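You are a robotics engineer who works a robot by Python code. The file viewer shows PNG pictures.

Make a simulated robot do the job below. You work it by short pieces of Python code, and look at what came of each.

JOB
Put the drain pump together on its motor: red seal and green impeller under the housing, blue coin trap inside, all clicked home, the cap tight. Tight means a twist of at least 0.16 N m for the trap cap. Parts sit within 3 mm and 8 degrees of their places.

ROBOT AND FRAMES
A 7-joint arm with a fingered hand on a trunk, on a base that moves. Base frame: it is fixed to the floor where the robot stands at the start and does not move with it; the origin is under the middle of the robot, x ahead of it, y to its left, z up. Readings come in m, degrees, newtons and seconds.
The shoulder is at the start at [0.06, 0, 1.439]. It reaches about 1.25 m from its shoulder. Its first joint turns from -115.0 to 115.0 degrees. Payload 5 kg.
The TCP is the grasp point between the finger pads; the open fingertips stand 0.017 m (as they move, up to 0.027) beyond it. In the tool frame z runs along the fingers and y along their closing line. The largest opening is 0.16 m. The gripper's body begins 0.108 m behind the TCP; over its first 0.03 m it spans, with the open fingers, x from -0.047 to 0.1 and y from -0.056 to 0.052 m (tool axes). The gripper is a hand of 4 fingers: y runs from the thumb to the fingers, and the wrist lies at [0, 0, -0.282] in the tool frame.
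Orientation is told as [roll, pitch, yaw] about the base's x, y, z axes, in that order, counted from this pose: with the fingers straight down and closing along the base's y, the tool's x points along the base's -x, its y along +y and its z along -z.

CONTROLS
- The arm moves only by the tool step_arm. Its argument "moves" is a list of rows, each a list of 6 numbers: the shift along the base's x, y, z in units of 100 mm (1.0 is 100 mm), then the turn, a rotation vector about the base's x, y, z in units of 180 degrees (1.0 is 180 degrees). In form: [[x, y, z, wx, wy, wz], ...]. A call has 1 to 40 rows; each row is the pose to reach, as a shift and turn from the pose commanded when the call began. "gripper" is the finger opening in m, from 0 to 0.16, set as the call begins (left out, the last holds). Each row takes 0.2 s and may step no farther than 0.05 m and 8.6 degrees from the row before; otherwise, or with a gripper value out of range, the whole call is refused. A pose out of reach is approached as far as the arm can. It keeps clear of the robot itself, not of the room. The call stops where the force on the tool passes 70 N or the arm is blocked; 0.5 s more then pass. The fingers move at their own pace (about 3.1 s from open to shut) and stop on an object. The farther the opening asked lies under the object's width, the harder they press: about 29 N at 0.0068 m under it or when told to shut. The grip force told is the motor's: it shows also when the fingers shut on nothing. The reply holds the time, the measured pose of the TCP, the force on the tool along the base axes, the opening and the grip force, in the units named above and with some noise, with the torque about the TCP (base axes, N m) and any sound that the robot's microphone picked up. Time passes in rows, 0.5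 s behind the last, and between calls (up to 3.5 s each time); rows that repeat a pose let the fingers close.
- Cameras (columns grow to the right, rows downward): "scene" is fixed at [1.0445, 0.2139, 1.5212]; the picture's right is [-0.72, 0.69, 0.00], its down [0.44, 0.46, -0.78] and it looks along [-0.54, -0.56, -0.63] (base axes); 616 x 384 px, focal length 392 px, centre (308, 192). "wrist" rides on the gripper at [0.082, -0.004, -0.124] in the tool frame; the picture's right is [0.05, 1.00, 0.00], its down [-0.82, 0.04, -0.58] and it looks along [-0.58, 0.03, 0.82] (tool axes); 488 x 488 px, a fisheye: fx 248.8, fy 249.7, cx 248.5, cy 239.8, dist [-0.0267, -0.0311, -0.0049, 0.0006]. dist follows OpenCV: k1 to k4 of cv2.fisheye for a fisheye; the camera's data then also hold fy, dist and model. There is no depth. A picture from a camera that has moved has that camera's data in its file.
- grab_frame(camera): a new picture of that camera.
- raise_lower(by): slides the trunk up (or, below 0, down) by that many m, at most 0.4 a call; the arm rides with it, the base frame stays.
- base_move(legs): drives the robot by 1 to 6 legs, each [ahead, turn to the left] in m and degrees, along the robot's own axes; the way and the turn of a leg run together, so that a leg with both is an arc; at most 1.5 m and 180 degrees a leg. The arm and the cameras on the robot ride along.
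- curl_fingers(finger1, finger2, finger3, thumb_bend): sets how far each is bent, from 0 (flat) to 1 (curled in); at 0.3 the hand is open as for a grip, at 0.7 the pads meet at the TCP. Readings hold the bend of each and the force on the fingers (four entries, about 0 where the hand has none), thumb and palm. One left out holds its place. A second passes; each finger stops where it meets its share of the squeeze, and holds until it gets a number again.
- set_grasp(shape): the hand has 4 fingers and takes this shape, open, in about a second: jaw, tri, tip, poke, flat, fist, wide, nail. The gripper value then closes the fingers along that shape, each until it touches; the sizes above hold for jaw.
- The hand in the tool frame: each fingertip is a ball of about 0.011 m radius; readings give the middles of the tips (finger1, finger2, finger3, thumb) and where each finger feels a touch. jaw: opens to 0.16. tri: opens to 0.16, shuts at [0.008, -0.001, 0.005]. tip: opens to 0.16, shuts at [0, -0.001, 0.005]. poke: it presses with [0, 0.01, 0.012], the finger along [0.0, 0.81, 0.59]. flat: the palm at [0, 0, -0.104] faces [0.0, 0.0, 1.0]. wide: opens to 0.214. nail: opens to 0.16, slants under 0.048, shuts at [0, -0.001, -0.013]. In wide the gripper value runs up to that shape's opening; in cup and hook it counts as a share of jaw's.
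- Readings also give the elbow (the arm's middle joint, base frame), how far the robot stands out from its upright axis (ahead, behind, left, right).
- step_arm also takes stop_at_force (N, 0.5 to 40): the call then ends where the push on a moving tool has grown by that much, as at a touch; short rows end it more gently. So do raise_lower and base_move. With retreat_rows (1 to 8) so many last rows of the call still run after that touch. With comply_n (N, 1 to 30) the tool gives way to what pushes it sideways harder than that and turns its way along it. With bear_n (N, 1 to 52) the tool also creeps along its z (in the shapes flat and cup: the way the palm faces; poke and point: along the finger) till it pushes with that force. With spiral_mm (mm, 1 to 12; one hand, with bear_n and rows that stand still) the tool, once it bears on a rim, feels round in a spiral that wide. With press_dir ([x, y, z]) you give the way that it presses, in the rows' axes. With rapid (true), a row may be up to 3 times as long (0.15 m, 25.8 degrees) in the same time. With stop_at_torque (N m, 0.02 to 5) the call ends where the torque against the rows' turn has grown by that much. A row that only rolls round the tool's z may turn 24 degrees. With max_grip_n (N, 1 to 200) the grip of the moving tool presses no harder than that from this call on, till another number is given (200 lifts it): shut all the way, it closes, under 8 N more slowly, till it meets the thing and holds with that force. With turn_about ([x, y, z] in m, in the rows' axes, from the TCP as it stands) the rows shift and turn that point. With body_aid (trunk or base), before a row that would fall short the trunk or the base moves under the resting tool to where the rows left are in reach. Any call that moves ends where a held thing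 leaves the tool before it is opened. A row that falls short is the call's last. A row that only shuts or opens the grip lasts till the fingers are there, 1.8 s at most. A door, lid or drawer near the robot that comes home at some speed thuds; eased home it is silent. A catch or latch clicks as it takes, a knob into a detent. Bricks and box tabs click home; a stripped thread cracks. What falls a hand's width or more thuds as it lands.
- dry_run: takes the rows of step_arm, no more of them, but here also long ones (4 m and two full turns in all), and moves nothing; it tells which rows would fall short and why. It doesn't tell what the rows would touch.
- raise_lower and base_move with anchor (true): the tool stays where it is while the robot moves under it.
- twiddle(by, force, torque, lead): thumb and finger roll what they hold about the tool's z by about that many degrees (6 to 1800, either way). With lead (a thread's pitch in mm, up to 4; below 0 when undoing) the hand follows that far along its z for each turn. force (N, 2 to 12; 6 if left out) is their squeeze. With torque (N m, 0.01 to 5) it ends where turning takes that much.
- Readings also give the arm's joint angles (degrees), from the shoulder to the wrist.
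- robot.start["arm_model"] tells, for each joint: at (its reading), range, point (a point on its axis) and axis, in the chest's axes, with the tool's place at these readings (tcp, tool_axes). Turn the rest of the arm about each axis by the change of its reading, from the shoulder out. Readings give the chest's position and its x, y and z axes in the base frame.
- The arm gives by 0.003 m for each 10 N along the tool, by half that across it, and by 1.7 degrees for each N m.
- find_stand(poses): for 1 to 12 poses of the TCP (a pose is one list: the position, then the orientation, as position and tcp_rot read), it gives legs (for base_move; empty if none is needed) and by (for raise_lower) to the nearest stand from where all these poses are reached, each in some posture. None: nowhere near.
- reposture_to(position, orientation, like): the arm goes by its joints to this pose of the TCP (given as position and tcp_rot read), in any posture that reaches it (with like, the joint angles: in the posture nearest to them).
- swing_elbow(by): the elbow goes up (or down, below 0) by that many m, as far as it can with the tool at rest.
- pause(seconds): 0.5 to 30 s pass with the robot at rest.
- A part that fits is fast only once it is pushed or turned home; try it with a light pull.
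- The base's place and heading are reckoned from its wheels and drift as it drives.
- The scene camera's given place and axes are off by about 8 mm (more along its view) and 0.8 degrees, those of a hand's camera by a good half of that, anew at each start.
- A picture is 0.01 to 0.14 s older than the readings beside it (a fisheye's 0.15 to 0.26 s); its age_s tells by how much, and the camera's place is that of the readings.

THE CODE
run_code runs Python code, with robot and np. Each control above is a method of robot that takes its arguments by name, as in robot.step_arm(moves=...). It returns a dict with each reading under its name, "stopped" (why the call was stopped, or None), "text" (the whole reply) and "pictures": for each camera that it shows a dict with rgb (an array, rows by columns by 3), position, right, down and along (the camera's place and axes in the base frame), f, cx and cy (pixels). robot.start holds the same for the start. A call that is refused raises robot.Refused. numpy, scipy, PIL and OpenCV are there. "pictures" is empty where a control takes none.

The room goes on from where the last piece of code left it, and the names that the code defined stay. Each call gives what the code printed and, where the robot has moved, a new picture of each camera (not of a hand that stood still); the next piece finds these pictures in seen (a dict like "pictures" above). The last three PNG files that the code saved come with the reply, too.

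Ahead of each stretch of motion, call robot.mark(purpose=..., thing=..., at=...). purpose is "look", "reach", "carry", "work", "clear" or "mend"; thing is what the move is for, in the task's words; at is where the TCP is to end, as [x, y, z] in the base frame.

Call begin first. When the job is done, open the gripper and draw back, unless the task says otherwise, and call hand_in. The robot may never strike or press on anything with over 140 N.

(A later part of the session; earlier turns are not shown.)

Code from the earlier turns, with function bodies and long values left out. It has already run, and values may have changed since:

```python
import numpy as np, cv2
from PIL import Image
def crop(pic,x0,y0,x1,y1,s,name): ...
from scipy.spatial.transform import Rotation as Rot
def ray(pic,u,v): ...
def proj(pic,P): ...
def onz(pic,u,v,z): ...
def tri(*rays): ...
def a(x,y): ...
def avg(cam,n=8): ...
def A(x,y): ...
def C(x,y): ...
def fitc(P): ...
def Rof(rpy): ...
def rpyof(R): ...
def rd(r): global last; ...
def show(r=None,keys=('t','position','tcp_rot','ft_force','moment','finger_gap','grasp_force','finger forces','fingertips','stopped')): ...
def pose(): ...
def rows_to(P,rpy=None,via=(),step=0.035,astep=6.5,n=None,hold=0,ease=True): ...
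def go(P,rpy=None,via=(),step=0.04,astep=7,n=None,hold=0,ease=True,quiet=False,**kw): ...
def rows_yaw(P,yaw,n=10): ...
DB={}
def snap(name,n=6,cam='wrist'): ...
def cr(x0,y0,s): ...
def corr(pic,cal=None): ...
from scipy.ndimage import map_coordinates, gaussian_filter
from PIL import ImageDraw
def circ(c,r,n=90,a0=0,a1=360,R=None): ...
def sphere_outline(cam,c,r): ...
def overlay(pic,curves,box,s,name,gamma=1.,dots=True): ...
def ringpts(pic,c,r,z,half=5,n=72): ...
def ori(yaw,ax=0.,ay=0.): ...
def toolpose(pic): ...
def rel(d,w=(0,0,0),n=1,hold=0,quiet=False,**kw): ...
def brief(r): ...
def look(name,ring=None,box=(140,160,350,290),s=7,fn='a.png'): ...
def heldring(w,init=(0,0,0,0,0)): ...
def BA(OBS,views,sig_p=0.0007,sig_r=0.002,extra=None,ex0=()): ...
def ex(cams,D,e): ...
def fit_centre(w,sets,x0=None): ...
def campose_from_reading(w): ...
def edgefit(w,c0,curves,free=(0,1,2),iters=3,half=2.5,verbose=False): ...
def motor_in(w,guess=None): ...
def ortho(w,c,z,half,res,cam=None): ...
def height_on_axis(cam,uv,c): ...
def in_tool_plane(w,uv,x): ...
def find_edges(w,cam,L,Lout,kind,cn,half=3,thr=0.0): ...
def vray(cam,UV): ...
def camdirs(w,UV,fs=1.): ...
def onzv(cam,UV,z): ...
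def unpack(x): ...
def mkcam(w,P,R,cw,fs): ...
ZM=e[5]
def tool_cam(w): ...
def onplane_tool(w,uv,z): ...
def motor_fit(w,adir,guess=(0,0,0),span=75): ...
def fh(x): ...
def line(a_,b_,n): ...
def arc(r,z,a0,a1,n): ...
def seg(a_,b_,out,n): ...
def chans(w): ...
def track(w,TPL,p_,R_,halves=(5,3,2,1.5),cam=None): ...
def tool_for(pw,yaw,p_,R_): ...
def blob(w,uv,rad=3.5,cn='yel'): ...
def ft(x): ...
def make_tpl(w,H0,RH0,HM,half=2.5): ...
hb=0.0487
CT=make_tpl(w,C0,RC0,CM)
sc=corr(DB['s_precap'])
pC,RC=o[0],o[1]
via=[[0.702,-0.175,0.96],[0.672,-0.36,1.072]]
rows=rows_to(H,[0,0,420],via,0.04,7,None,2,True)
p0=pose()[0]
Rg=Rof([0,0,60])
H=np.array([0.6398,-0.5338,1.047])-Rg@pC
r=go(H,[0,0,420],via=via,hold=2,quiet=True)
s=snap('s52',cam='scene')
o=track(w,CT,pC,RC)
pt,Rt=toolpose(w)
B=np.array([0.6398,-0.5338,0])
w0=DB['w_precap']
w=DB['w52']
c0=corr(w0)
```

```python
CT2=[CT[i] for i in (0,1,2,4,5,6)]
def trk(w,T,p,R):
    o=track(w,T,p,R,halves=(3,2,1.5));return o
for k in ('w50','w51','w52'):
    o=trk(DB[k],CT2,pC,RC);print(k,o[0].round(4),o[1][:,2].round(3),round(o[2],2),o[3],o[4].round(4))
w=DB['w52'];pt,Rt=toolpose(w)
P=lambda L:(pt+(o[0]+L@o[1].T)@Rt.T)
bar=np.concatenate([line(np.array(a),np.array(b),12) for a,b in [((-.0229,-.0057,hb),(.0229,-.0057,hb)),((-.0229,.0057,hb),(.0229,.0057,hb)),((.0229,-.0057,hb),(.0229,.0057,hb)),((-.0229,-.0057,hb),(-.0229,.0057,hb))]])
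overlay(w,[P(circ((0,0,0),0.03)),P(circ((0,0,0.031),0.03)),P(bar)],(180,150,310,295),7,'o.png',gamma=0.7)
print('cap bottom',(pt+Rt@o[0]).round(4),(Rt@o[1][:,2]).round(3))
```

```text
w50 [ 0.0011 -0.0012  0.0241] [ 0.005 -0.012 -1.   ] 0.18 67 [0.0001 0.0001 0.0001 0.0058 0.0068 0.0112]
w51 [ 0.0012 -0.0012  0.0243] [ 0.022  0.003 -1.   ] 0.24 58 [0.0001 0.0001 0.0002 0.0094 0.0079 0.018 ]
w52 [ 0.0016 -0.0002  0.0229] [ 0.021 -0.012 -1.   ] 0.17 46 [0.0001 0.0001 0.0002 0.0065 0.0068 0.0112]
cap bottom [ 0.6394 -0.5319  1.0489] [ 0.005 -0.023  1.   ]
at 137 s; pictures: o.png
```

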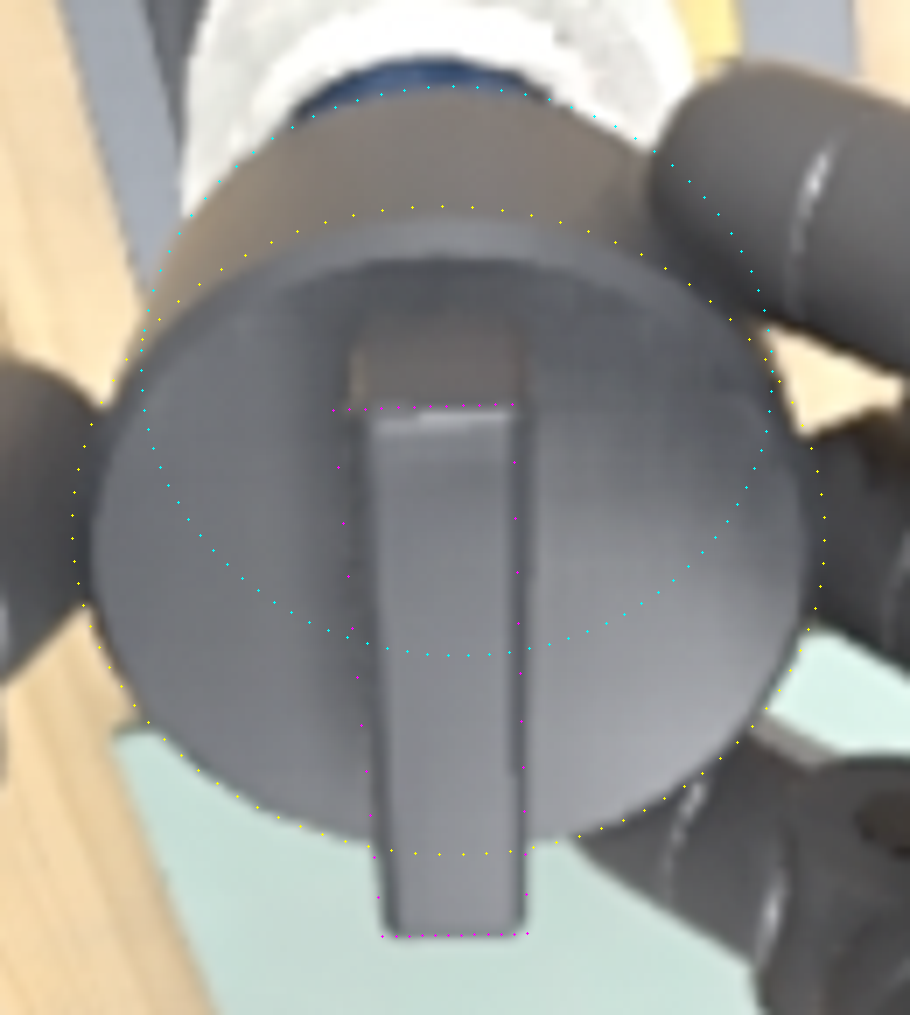

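```python
rows=[[0.0005,-0.014,-0.07,0,0,0],[0.001,-0.026,-0.14,0,0,0],[0.001,-0.028,-0.21,0,0,0],[0.001,-0.028,-0.27,0,0,0]]+[[0.001,-0.028,-0.27-0.02*i,0,0,0] for i in range(1,11)]
r=rd(robot.step_arm(moves=rows,stop_at_force=2.5));brief(r)
w=snap('w53');s=snap('s53',cam='scene');o=trk(w,CT2,pC,RC);pt,Rt=toolpose(w)
print(o[0].round(4),o[1][:,2].round(3),o[2:4],'cap bottom',(pt+Rt@o[0]).round(4))
crop(w,144,90,344,290,5,'c.png')
crop(s,170,70,290,200,7,'s.png')
```

```text
t: 139.6
position: [0.6398, -0.5347, 1.0376]
tcp_rot: [0.1, 0.1, 59.8]
ft_force: [-0.6, -0.7, -0.2]
moment: [-0.03, 0.0, -0.01]
finger_gap: 0.0456
grasp_force: 10.3
bend: [0.63, 0.56, 0.65, 0.56]
finger forces: [4.1, 2.9, 3.4, 0.0, 9.7, 0.0]
fingertips: [[0.0303, 0.0239, 0.0061], [-0.0001, 0.0376, 0.006], [-0.0301, 0.0208, 0.0059], [0.0, -0.0404, 0.0043]]
touch: [[0.0237, 0.0189, 0.0064], [0.0015, 0.0296, 0.0064], [-0.0226, 0.0179, 0.0055], [-0.0009, -0.03, 0.0032]]
joint angles: [65.5, 68.3, 39.0, 78.8, -49.3, 50.6, -162.1]
joints allow a turn about the tool's z of: [360.0, -10.0]
stopped in row 10: the force on the tool changed by as much as was asked; the commanded pose now lies on the row's line, as far along as the tool got
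STOP: stopped in row 10: the force on the tool changed by as much as was asked; the commanded pose now lies on the row's line, as far along as the tool got
[ 0.0012 -0.      0.023 ] [ 0.031 -0.007 -0.999] (np.float64(0.19249773687664815), 54) cap bottom [ 0.6396 -0.5351  1.0149]
at 140 s; pictures: scene, wrist, c.png, s.png
```

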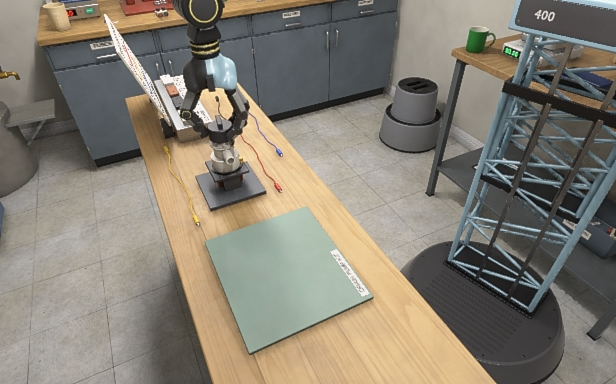

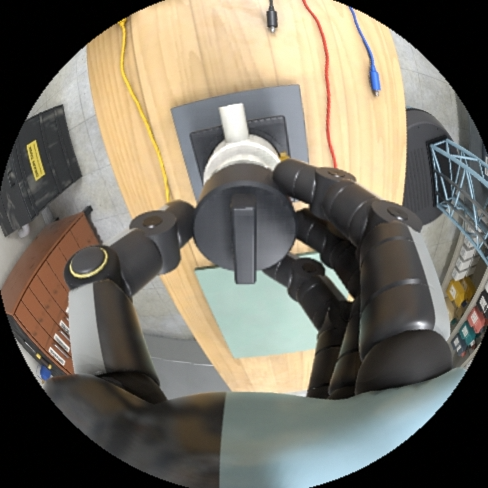

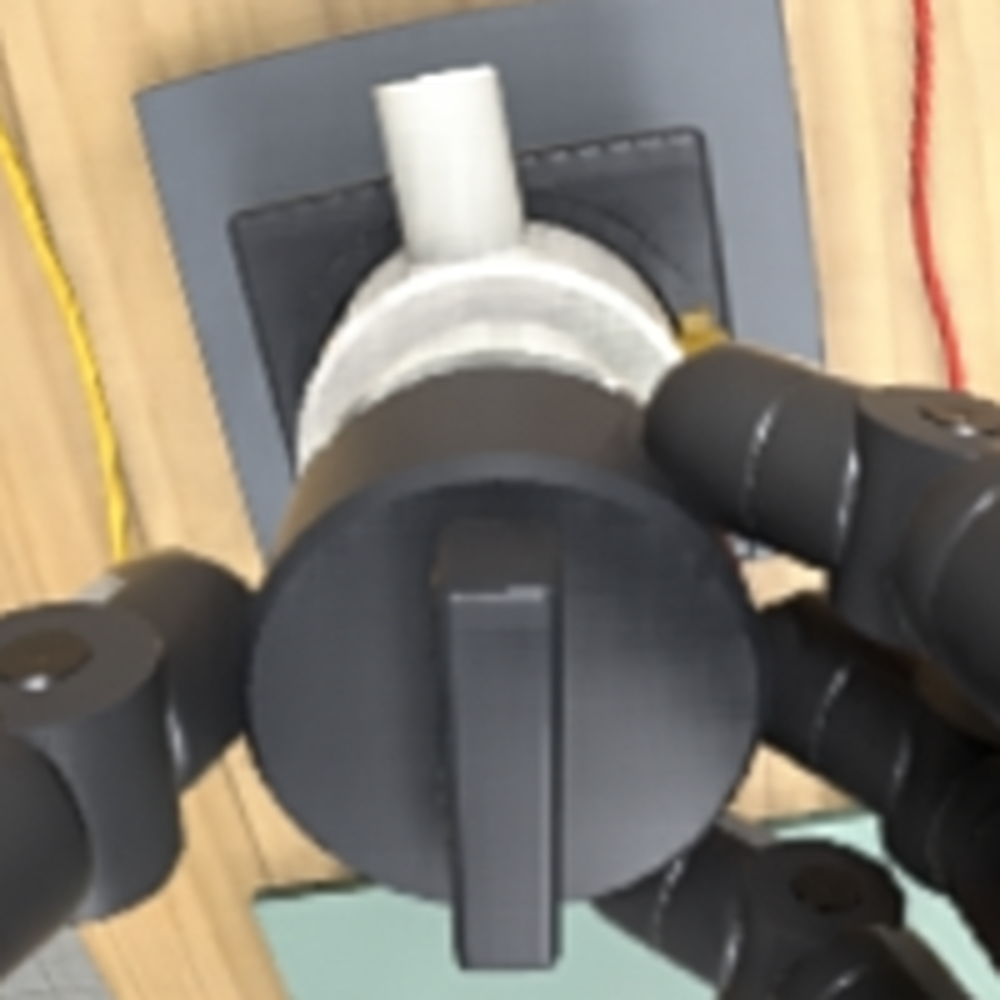

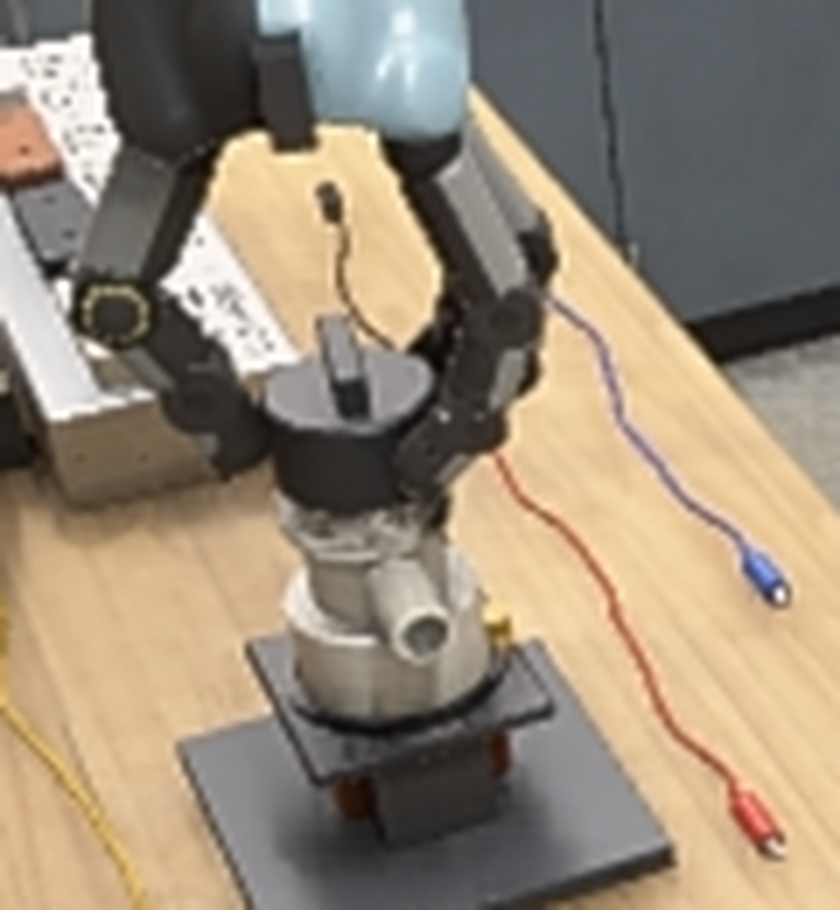

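```python
w2=DB['w52'];w3=DB['w53']
# fit housing arcs with the same model in both pictures (relative measure)
def fitr(w,c,z,a0,a1,kind,r0,cn='g'):
    out=[]
    cam=corr(w);L=circ((c[0],c[1],z),r0,30,a0,a1);Lo=circ((c[0],c[1],z),r0+.0005,30,a0,a1)
    e=find_edges(w,cam,L,Lo,kind,cn,half=3,thr=1.0)
    return np.array([onz(cam,*q[0],z) for q in e])
N2=np.array([0.6402,-0.5348])
for w in (w2,w3):
    Pts=np.concatenate([fitr(w,N2,0.968,240+22,240+75,'-',0.0365),fitr(w,N2,0.968,240-60,240-10,'-',0.0365)])
    print(len(Pts),fitc(Pts), np.round(np.linalg.norm(Pts[:,:2]-N2,axis=1)*1000,1))
overlay(w3,[circ((*N2,1.0025),0.03),circ((*N2,1.014),0.03),circ((*N2,0.968),0.0365),circ((*N2,0.929),0.0365)],(190,120,300,210),9,'o.png',gamma=1.5)
overlay(w2,[circ((*N2,1.0025),0.03),circ((*N2,1.014),0.021),circ((*N2,0.968),0.0365),circ((*N2,0.929),0.0365)],(190,110,300,200),9,'o2.png',gamma=1.5)
s=DB['s53'];overlay(s,[circ((*N2,1.0025),0.03,40),circ((*N2,1.014),0.03,40),circ((*N2,1.045),0.03,40),circ((*N2,0.968),0.0365,40)],(195,110,260,185),13,'s.png',gamma=0.8)
```

```text
57 (array([ 0.6375, -0.5412]), np.float64(0.031683085378089), np.float64(0.0008828876628521131)) [35.7 35.6 35.1 38.6 38.6 38.4 38.2 37.9 37.6 37.4 37.1 36.9 36.6 36.2
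 36.  35.8 35.6 35.5 35.4 35.3 35.3 35.2 35.2 35.4 35.3 35.1 35.  35.2
 35.3 35.2 33.9 34.1 34.1 34.1 34.2 34.5 34.6 34.9 35.  35.4 36.  36.2
 36.7 36.9 37.1 37.3 37.5 37.8 38.  38.2 38.4 38.4 38.6 38.9 38.9 39.2
 39.2]
43 (array([ 0.6376, -0.5405]), np.float64(0.03206593386632508), np.float64(0.0009618501982024542)) [34.9 35.4 35.9 38.8 38.6 38.5 38.2 37.8 37.6 37.3 36.8 36.5 35.9 35.5
 35.4 35.4 35.3 35.2 35.1 35.1 34.9 34.6 34.8 34.8 35.  35.2 34.9 34.7
 34.2 34.5 35.1 35.4 35.6 36.1 36.3 36.7 36.9 37.2 37.6 38.1 38.1 38.4
 38.7]
at 140 s; pictures: o.png, o2.png, s.png
```

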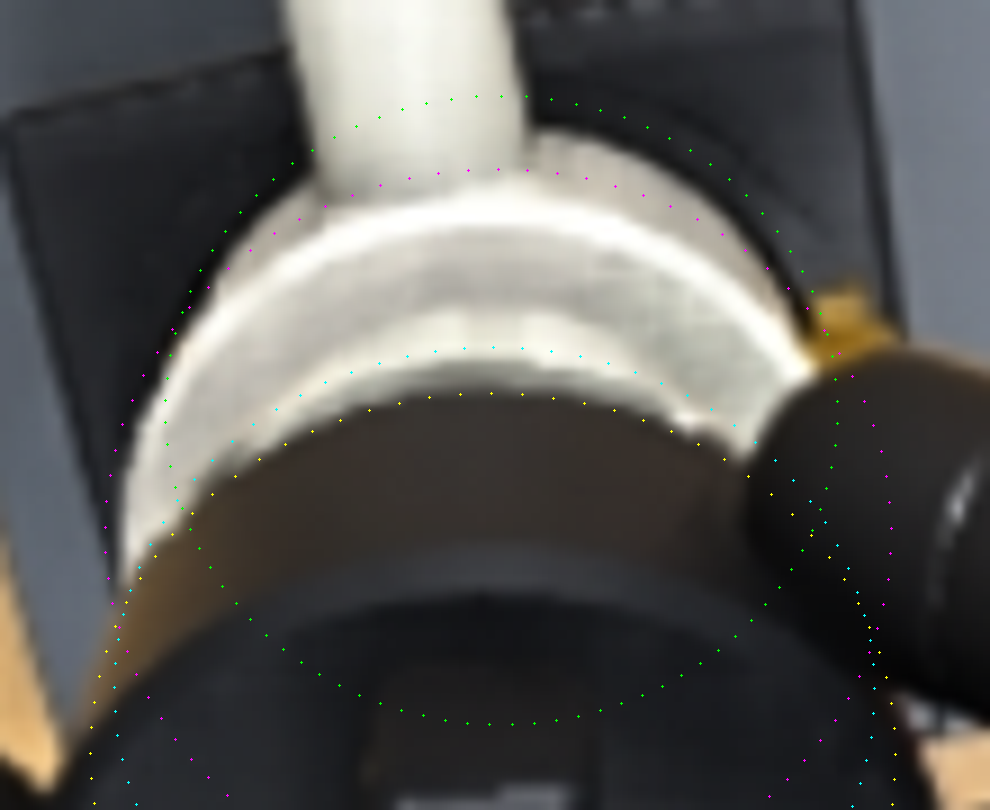

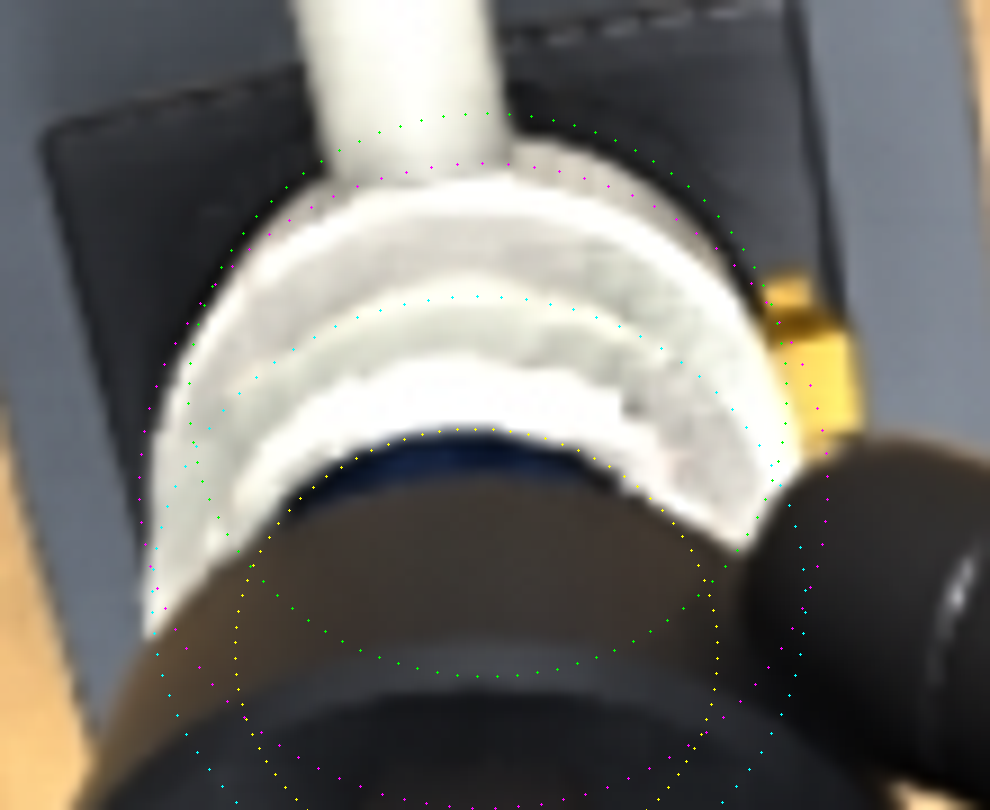

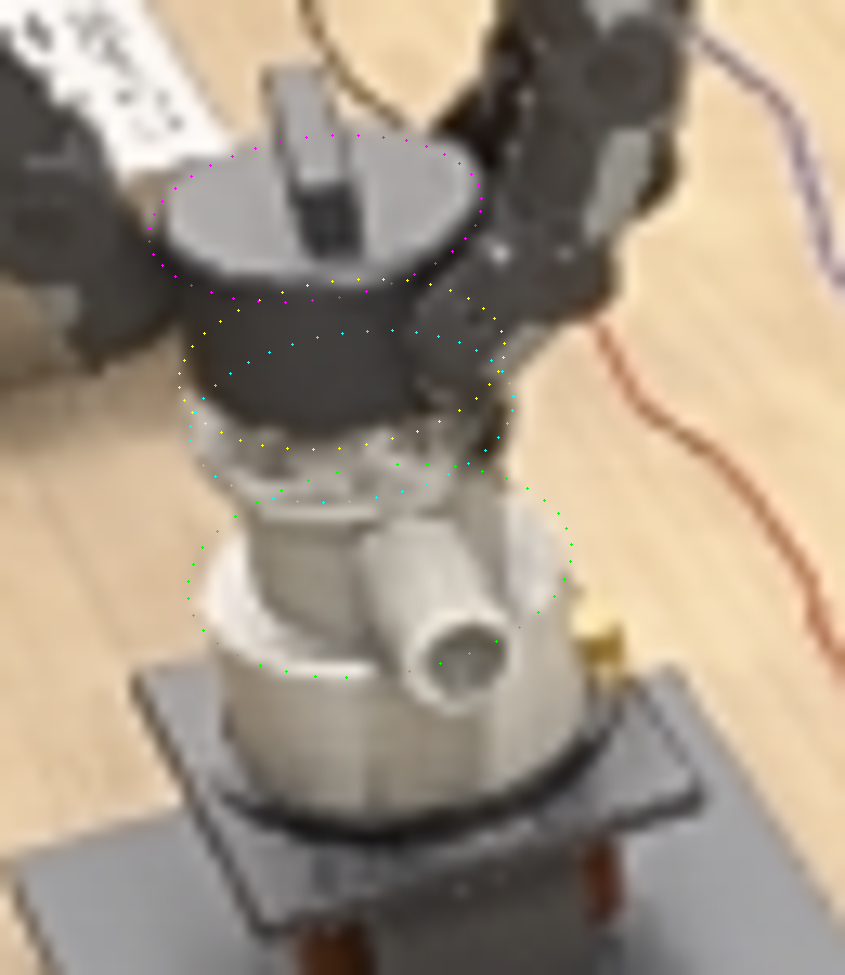

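```python
p0,R0=pose()
pc=np.array([0.0012,-0.0015,0.0238])
robot.mark(purpose='carry',thing='trap cap',at=[0.640,-0.5345,1.032])
r=rel([0.0002,0.0003,0],w=(1.8*0.5,1.8*0.866,0),n=3,hold=4,bear_n=4,press_dir=[0,0,-1],turn_about=[float(x) for x in R0@pc])
w=snap('w54');s=snap('s54',cam='scene');pt,Rt=toolpose(w)
crop(w,144,90,344,290,5,'c.png')
crop(s,170,70,290,200,7,'s.png')
```

```text
t: 141.1
position: [0.6402, -0.535, 1.0379]
tcp_rot: [2.0, 0.1, 59.8]
ft_force: [-1.2, 0.4, 4.4]
mean force: [-1.21, -0.04, 4.28]
moment: [-0.06, -0.06, 0.01]
finger_gap: 0.0455
grasp_force: 10.1
bend: [0.63, 0.56, 0.65, 0.56]
finger forces: [4.6, 2.9, 4.3, 0.1, 10.1, 0.1]
fingertips: [[0.0308, 0.026, 0.006], [-0.0001, 0.0376, 0.006], [-0.0301, 0.0208, 0.0059], [0.0003, -0.0383, 0.0038]]
touch: [[0.0238, 0.0198, 0.0056], [0.0022, 0.0303, 0.0059], [-0.0226, 0.017, 0.0063], [0.0006, -0.0298, 0.0033]]
joint angles: [64.8, 69.2, 39.2, 76.6, -48.4, 53.4, -163.2]
joints allow a turn about the tool's z of: [360.0, -10.0]
at 141 s; pictures: scene, wrist, c.png, s.png
```

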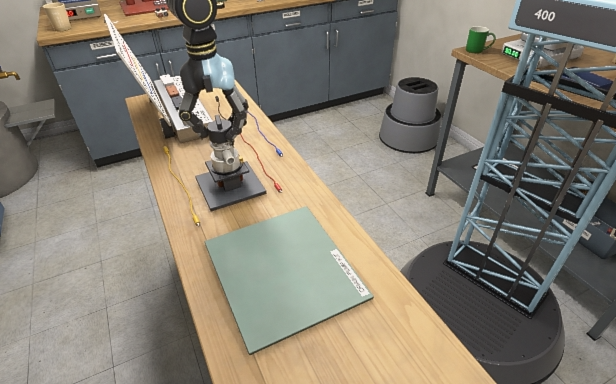

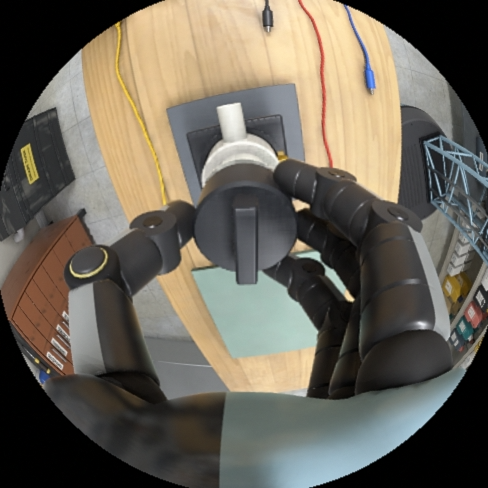

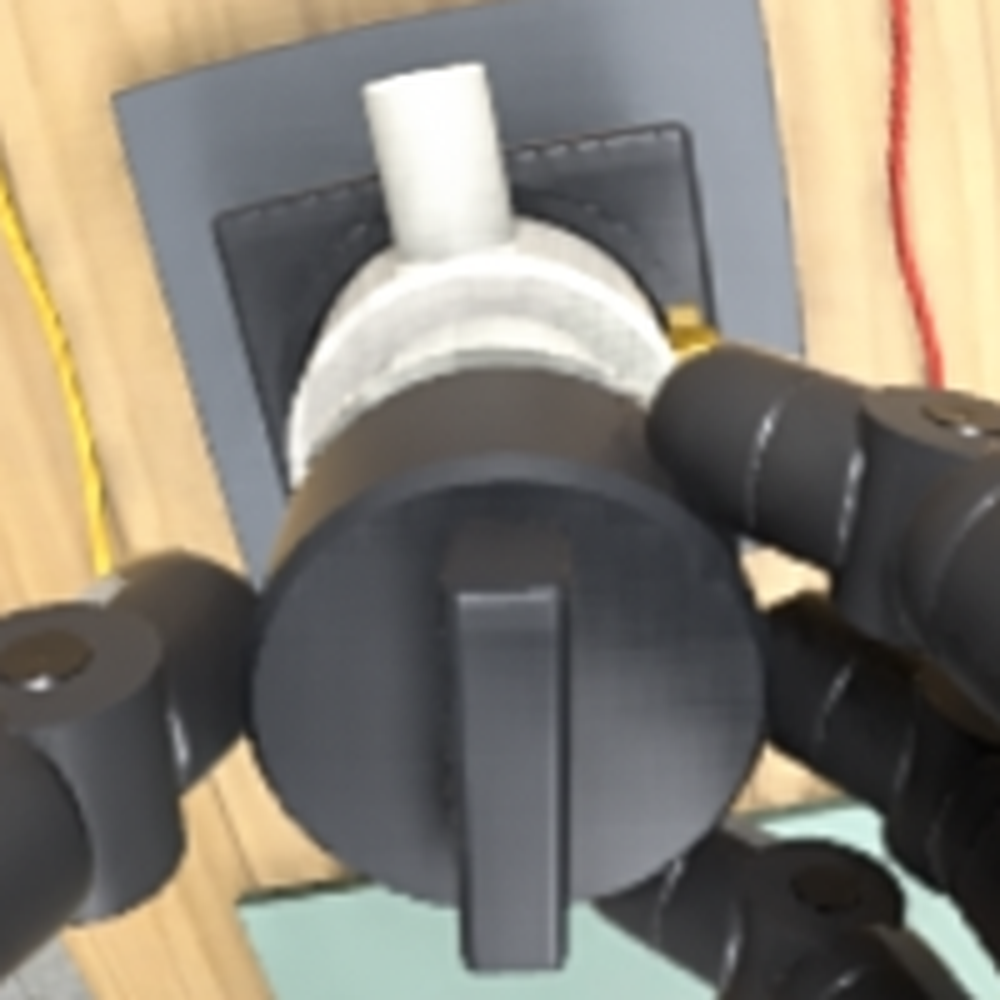

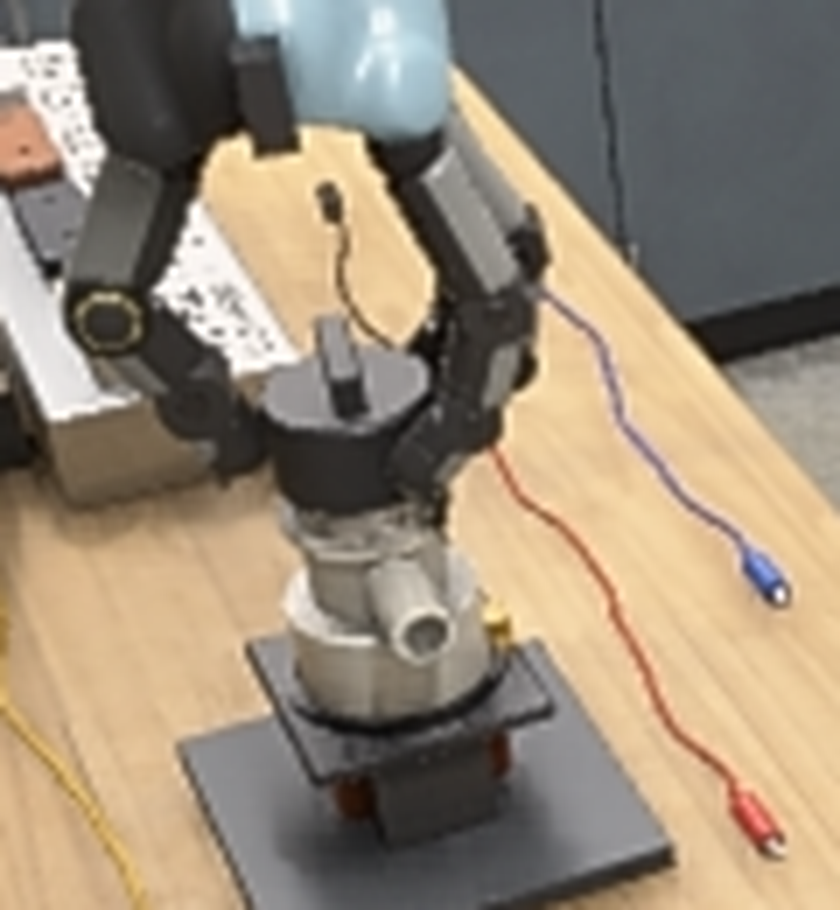

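```python
w4=DB['w54']
ex=np.array([np.cos(np.radians(240)),np.sin(np.radians(240))]);ey=np.array([np.cos(np.radians(150)),np.sin(np.radians(150))])
def polar(w,z,name,c=N2,r0=0.015,r1=0.045,a0=140,a1=340,g=1.5):
    cam=corr(w);A=np.radians(np.linspace(a1,a0,1000)[::-1]);Rr=np.linspace(r1,r0,450)
    X=np.stack([c[0]+Rr[:,None]*np.cos(A),c[1]+Rr[:,None]*np.sin(A),z+0*Rr[:,None]*A],-1).reshape(-1,3)
    uv=proj(cam,X);im=np.stack([map_coordinates(w['rgb'][...,k].astype(float),[uv[:,1],uv[:,0]],order=3) for k in range(3)],1).reshape(450,1000,3)
    return (255*(np.clip(im,0,255)/255)**g).astype(np.uint8)
def ortho(w,z,c=N2,h=0.045,n=900,g=1.5):
    cam=corr(w);t=np.linspace(-h,h,n);U,V=np.meshgrid(t,-t)
    XY=c+U[...,None]*ey+V[...,None]*ex
    X=np.concatenate([XY,np.full((n,n,1),z)],-1).reshape(-1,3)
    uv=proj(cam,X);im=np.stack([map_coordinates(w['rgb'][...,k].astype(float),[uv[:,1],uv[:,0]],order=3) for k in range(3)],1).reshape(n,n,3)
    I=Image.fromarray((255*(np.clip(im,0,255)/255)**g).astype(np.uint8));d=ImageDraw.Draw(I)
    for r_ in (0.021,0.0245,0.030,0.0345):
        for a in np.radians(np.arange(0,360,4)):
            u,v=n/2+r_/h*n/2*np.cos(a),n/2+r_/h*n/2*np.sin(a);d.ellipse([u-1,v-1,u+1,v+1],fill='red')
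    d.line([n/2,0,n/2,n],fill='cyan');return I
ortho(w2,1.014).save('o.png');ortho(w4,1.014,g=1.0).save('o2.png')
I=Image.new('RGB',(900,1000));I.paste(ortho(w2,0.966).crop((0,0,900,500)),(0,0));I.paste(ortho(w4,0.966).crop((0,0,900,500)),(0,500));I.save('c.png')
```

```text
at 141 s; pictures: o.png, o2.png, c.png
```

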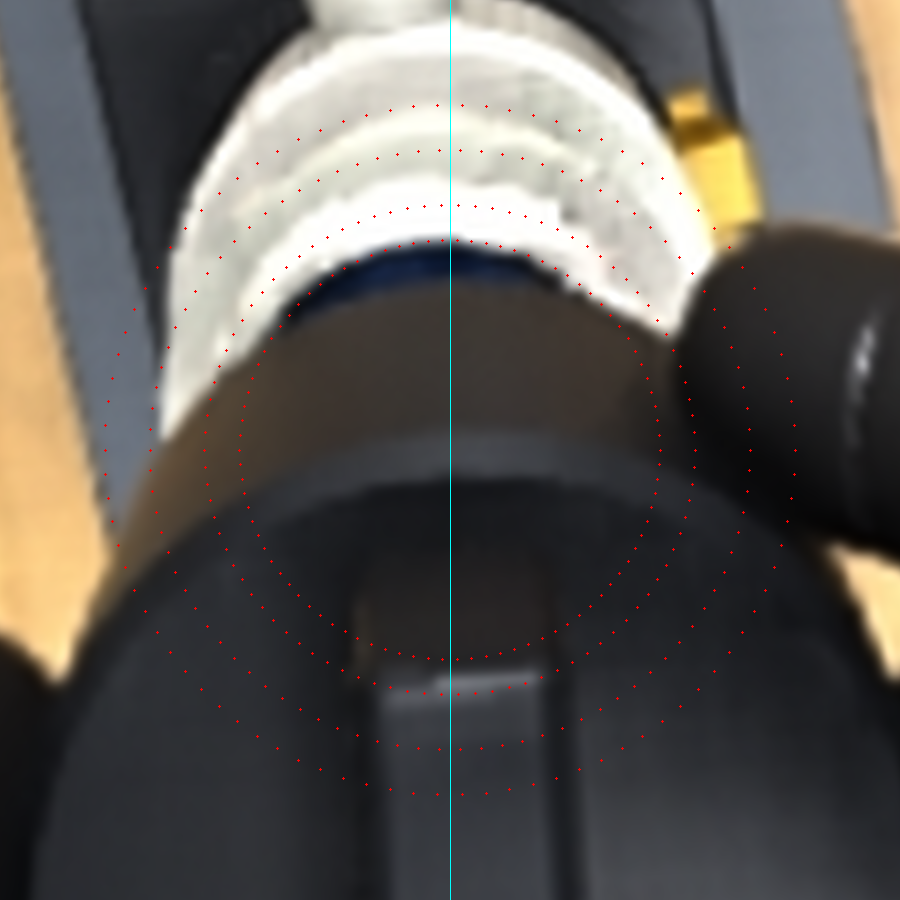

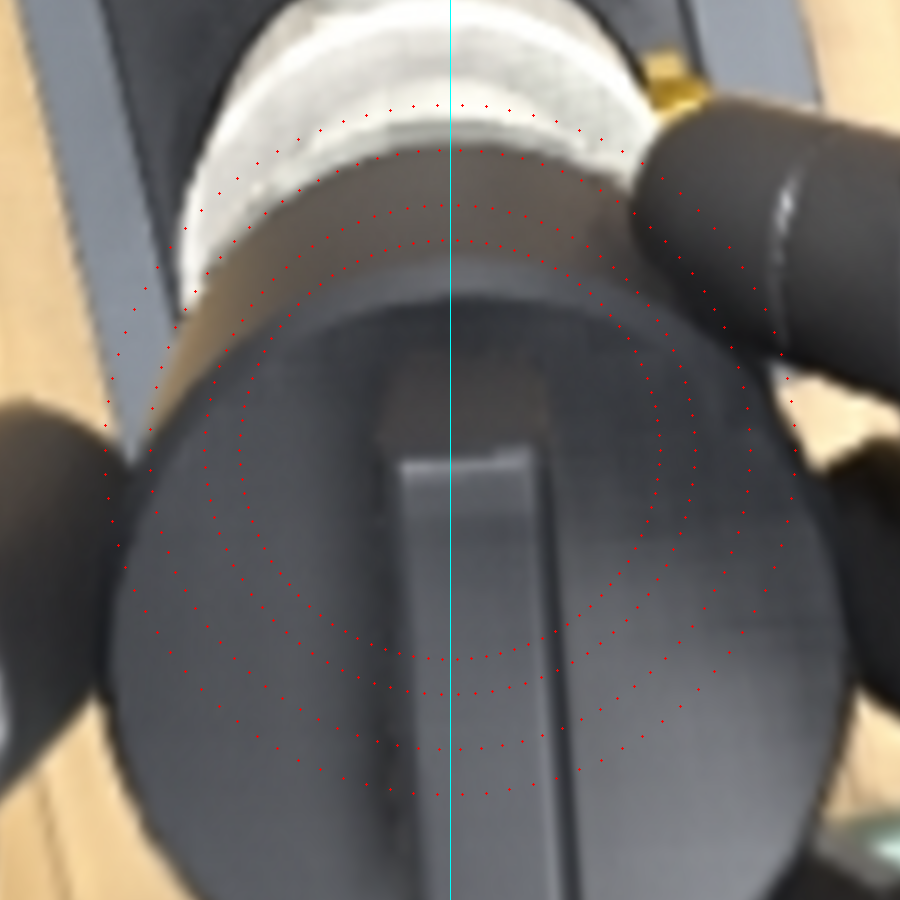

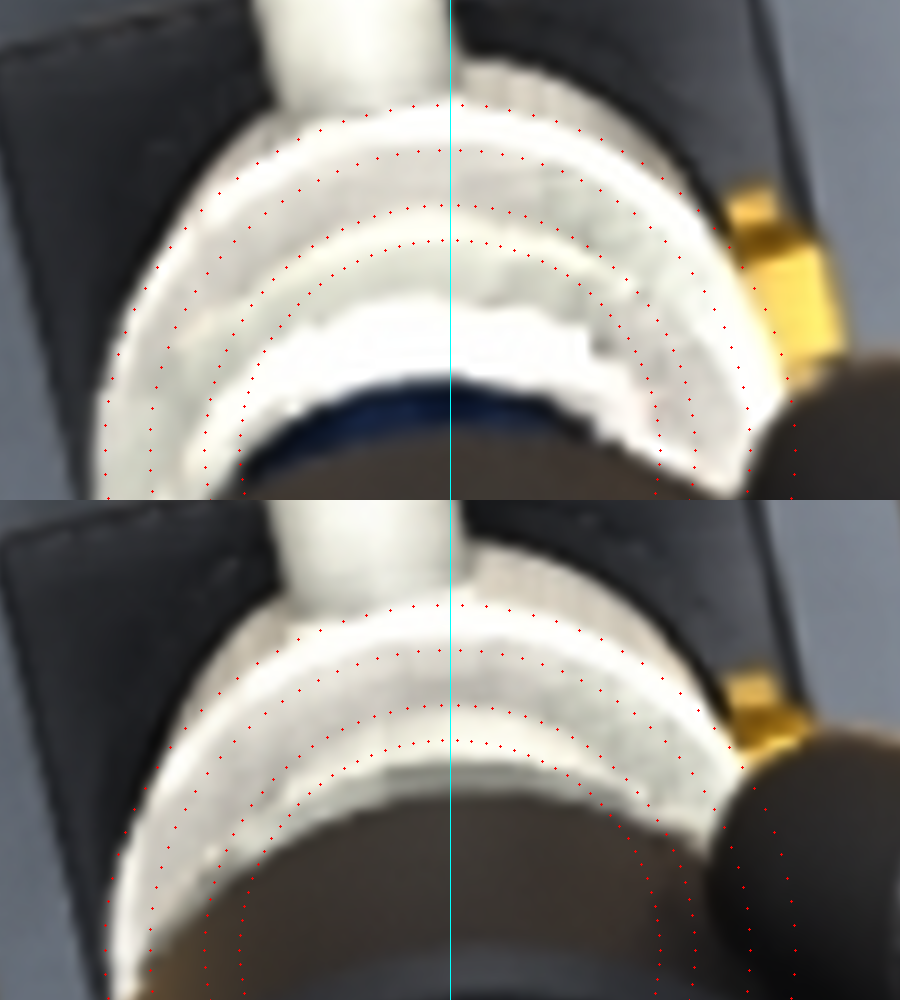

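```python
d=-0.0019*ey-0.0003*ex
r=rel([d[0],d[1],0],n=3,hold=4,bear_n=2.5,press_dir=[0,0,-1])
w=snap('w55');s=snap('s55',cam='scene');pt,Rt=toolpose(w)
ortho(w,1.014,g=1.0).save('o2.png')
crop(s,170,70,290,200,7,'s.png')
```

```text
t: 142.9
position: [0.6412, -0.5329, 1.0331]
tcp_rot: [2.2, 0.2, 59.7]
ft_force: [-1.3, 2.5, -1.4]
mean force: [-0.94, 2.06, -0.53]
moment: [-0.06, -0.12, -0.03]
finger_gap: 0.0453
grasp_force: 10.0
bend: [0.63, 0.56, 0.64, 0.56]
finger forces: [4.4, 3.4, 5.3, 0.0, 8.0, 0.0]
fingertips: [[0.0308, 0.026, 0.006], [-0.0003, 0.0396, 0.006], [-0.0299, 0.0223, 0.006], [0.0003, -0.0383, 0.0038]]
touch: [[0.024, 0.0194, 0.0055], [0.0014, 0.0294, 0.0061], [-0.0223, 0.018, 0.0057], [0.0003, -0.0285, 0.0038]]
joint angles: [64.6, 69.6, 39.0, 76.3, -48.4, 53.4, -163.2]
joints allow a turn about the tool's z of: [360.0, -10.0]
at 143 s; pictures: scene, wrist, o2.png, s.png
```

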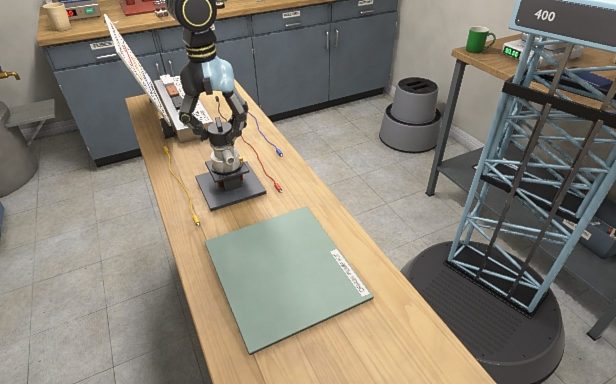

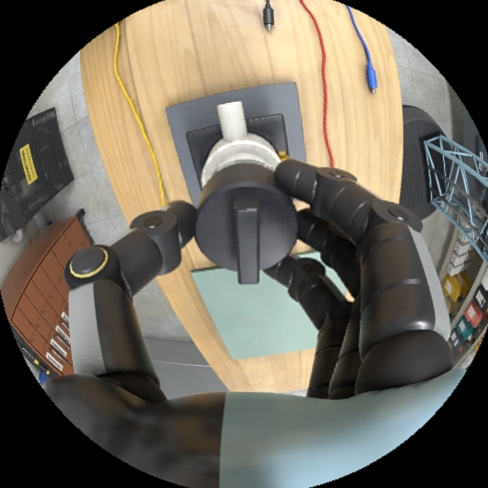

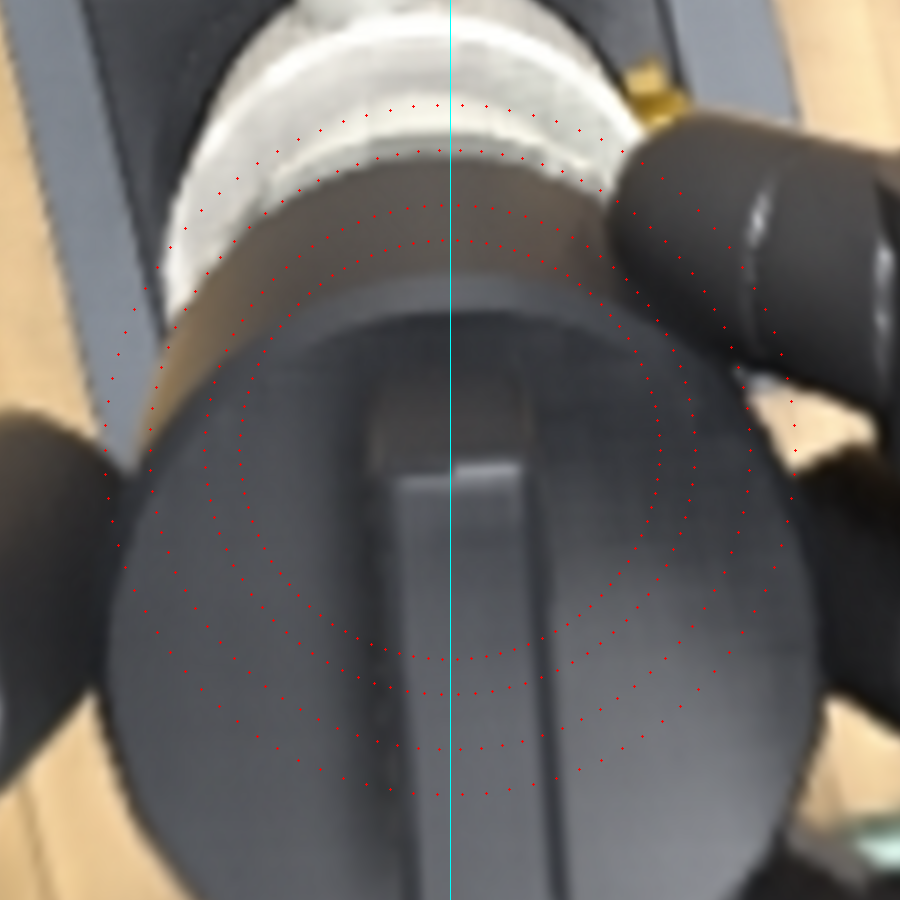

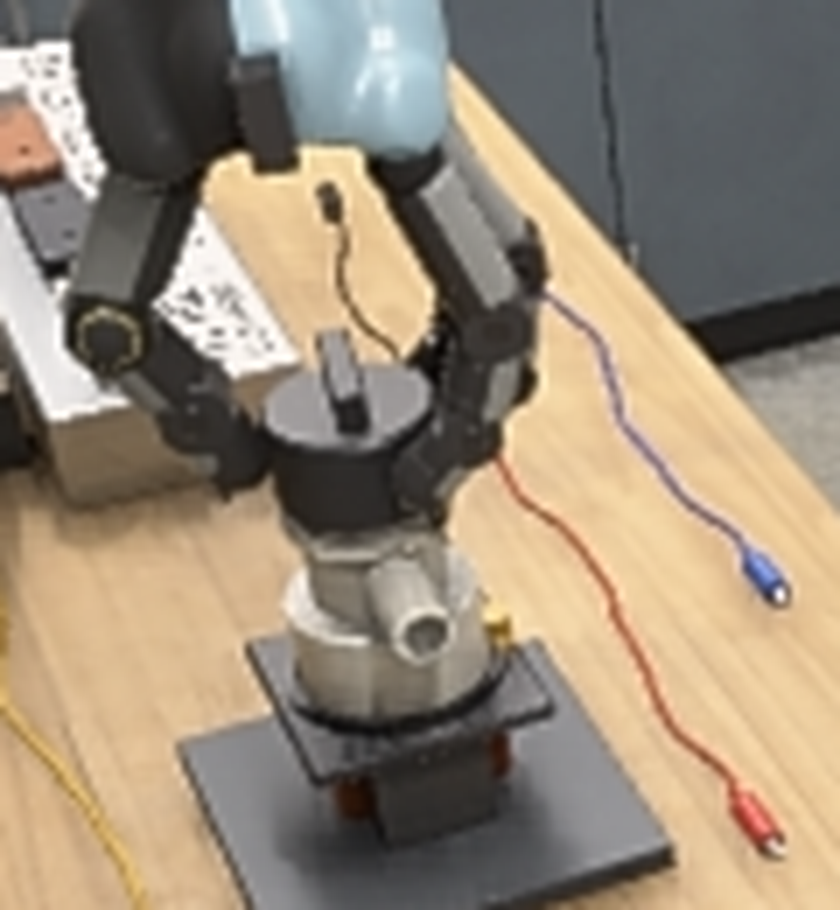

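```python
robot.mark(purpose='work',thing='trap cap',at=[0.6405,-0.5335,1.027])
def screw(total,per,tilt=(0,0,0),shift=(0,0,0),piv=(0.0012,-0.0003,0.005),**kw):
    p0,R0=pose();n=int(np.ceil(abs(total)/per));rows=[]
    for i in range(1,n+1):
        k=min(1,i/3)
        Rm=Rot.from_rotvec([0,0,-total*i/n],degrees=True)*Rot.from_rotvec(np.array(tilt)*k,degrees=True)
        rows.append([*map(float,np.array(shift)*10*k),*map(float,Rm.as_rotvec(degrees=True)/180)])
    r=rd(robot.step_arm(moves=rows,turn_about=[float(x) for x in R0@np.array(piv)],**kw));brief(r);return r
r=screw(120,8,tilt=(-0.95,-1.65,0),shift=(-0.0004,0.0006,0),bear_n=3,press_dir=[0,0,-1],stop_at_torque=0.15)
w=snap('w56');s=snap('s56',cam='scene')
crop(w,144,90,344,290,5,'c.png')
crop(s,170,70,290,200,7,'s.png')
```

```text
t: 146.4
position: [0.6419, -0.5353, 1.0325]
tcp_rot: [0.0, -0.3, -60.4]
ft_force: [-3.5, -3.0, 0.4]
moment: [0.08, 0.06, 0.03]
finger_gap: 0.0448
grasp_force: 10.1
bend: [0.64, 0.57, 0.66, 0.56]
finger forces: [4.4, 1.6, 3.9, 0.0, 10.7, 0.0]
fingertips: [[0.0302, 0.0222, 0.0075], [-0.0001, 0.0368, 0.0061], [-0.0307, 0.0201, 0.0057], [0.0005, -0.0405, 0.0045]]
touch: [[0.0242, 0.0169, 0.0068], [0.0023, 0.0275, 0.0061], [-0.0227, 0.0153, 0.0064], [-0.0011, -0.0308, 0.0044]]
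joint angles: [50.9, 62.5, 13.6, 78.3, -18.4, 41.3, -60.1]
joints allow a turn about the tool's z of: [280.0, -130.0]
at 146 s; pictures: scene, wrist, c.png, s.png
```

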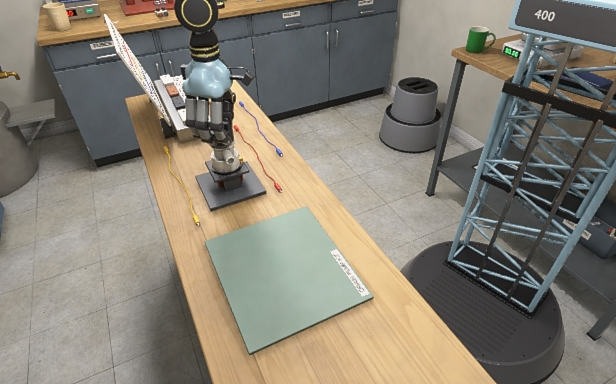

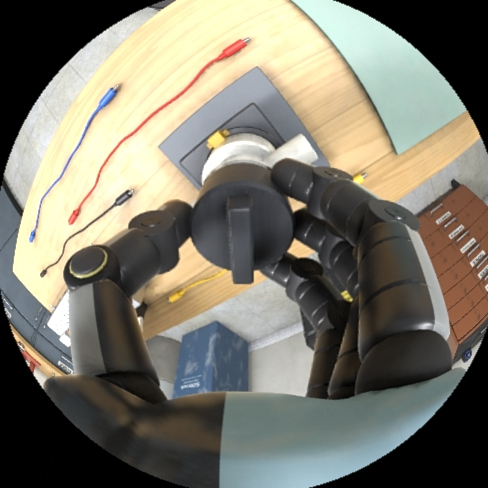

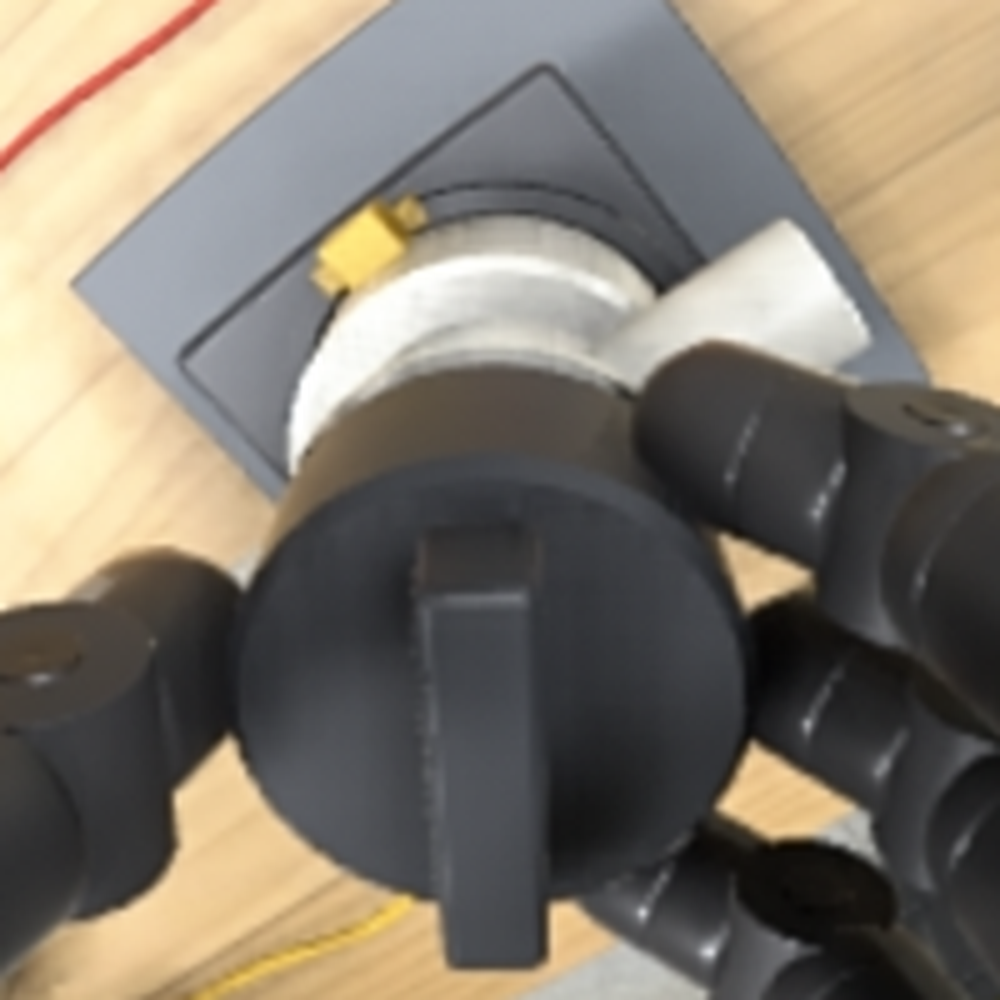

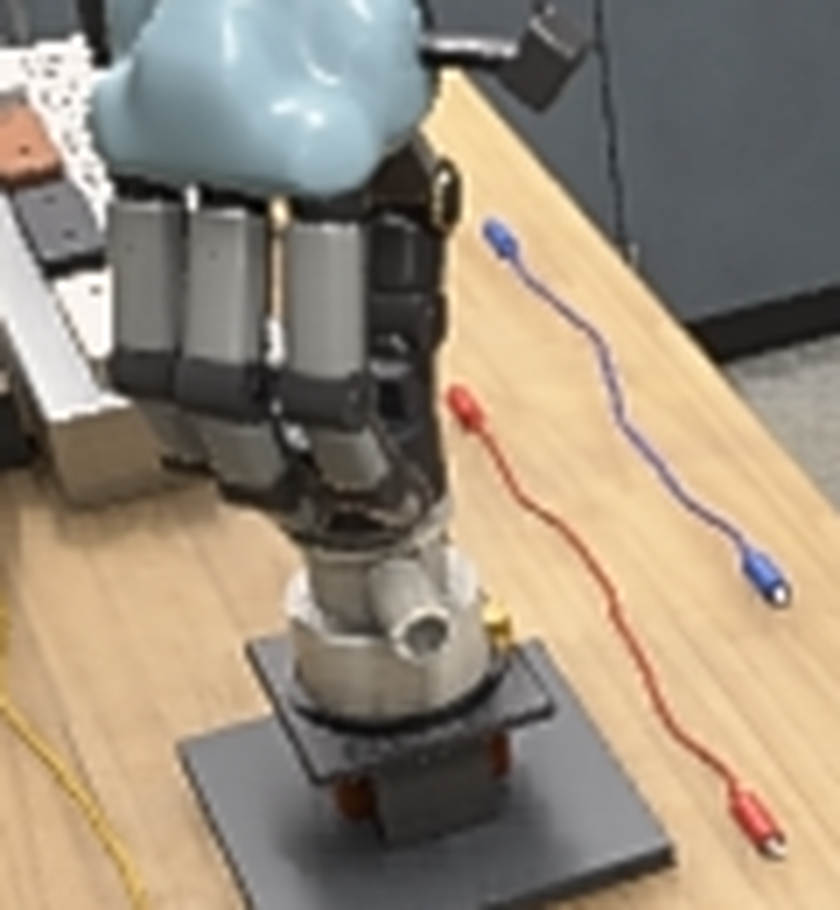

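```python
r=screw(174,6,shift=(-0.0012,-0.0009,0),piv=(0.0012,-0.0006,0.005),bear_n=3,press_dir=[0,0,-1],stop_at_torque=0.18)
w=snap('w57');s=snap('s57',cam='scene')
crop(w,144,90,344,290,5,'c.png')
crop(s,170,70,290,200,7,'s.png')
```

```text
t: 152.6
position: [0.6407, -0.5355, 1.0301]
tcp_rot: [0.3, -0.2, 125.9]
ft_force: [-0.2, 1.1, 1.1]
moment: [0.03, 0.0, 0.04]
finger_gap: 0.0448
grasp_force: 10.3
bend: [0.63, 0.57, 0.65, 0.56]
finger forces: [4.2, 2.3, 4.9, 0.1, 8.2, 0.1]
fingertips: [[0.0302, 0.0222, 0.0075], [-0.0001, 0.0375, 0.0059], [-0.0297, 0.0213, 0.0059], [0.0003, -0.0398, 0.0034]]
touch: [[0.0235, 0.0186, 0.0075], [0.0021, 0.029, 0.0056], [-0.023, 0.0163, 0.0063], [-0.0008, -0.0293, 0.0036]]
joint angles: [27.6, 64.9, -25.1, 77.9, 32.6, 44.7, 80.9]
joints allow a turn about the tool's z of: [110.0, -310.0]
heard: pop
at 153 s; pictures: scene, wrist, c.png, s.png
```

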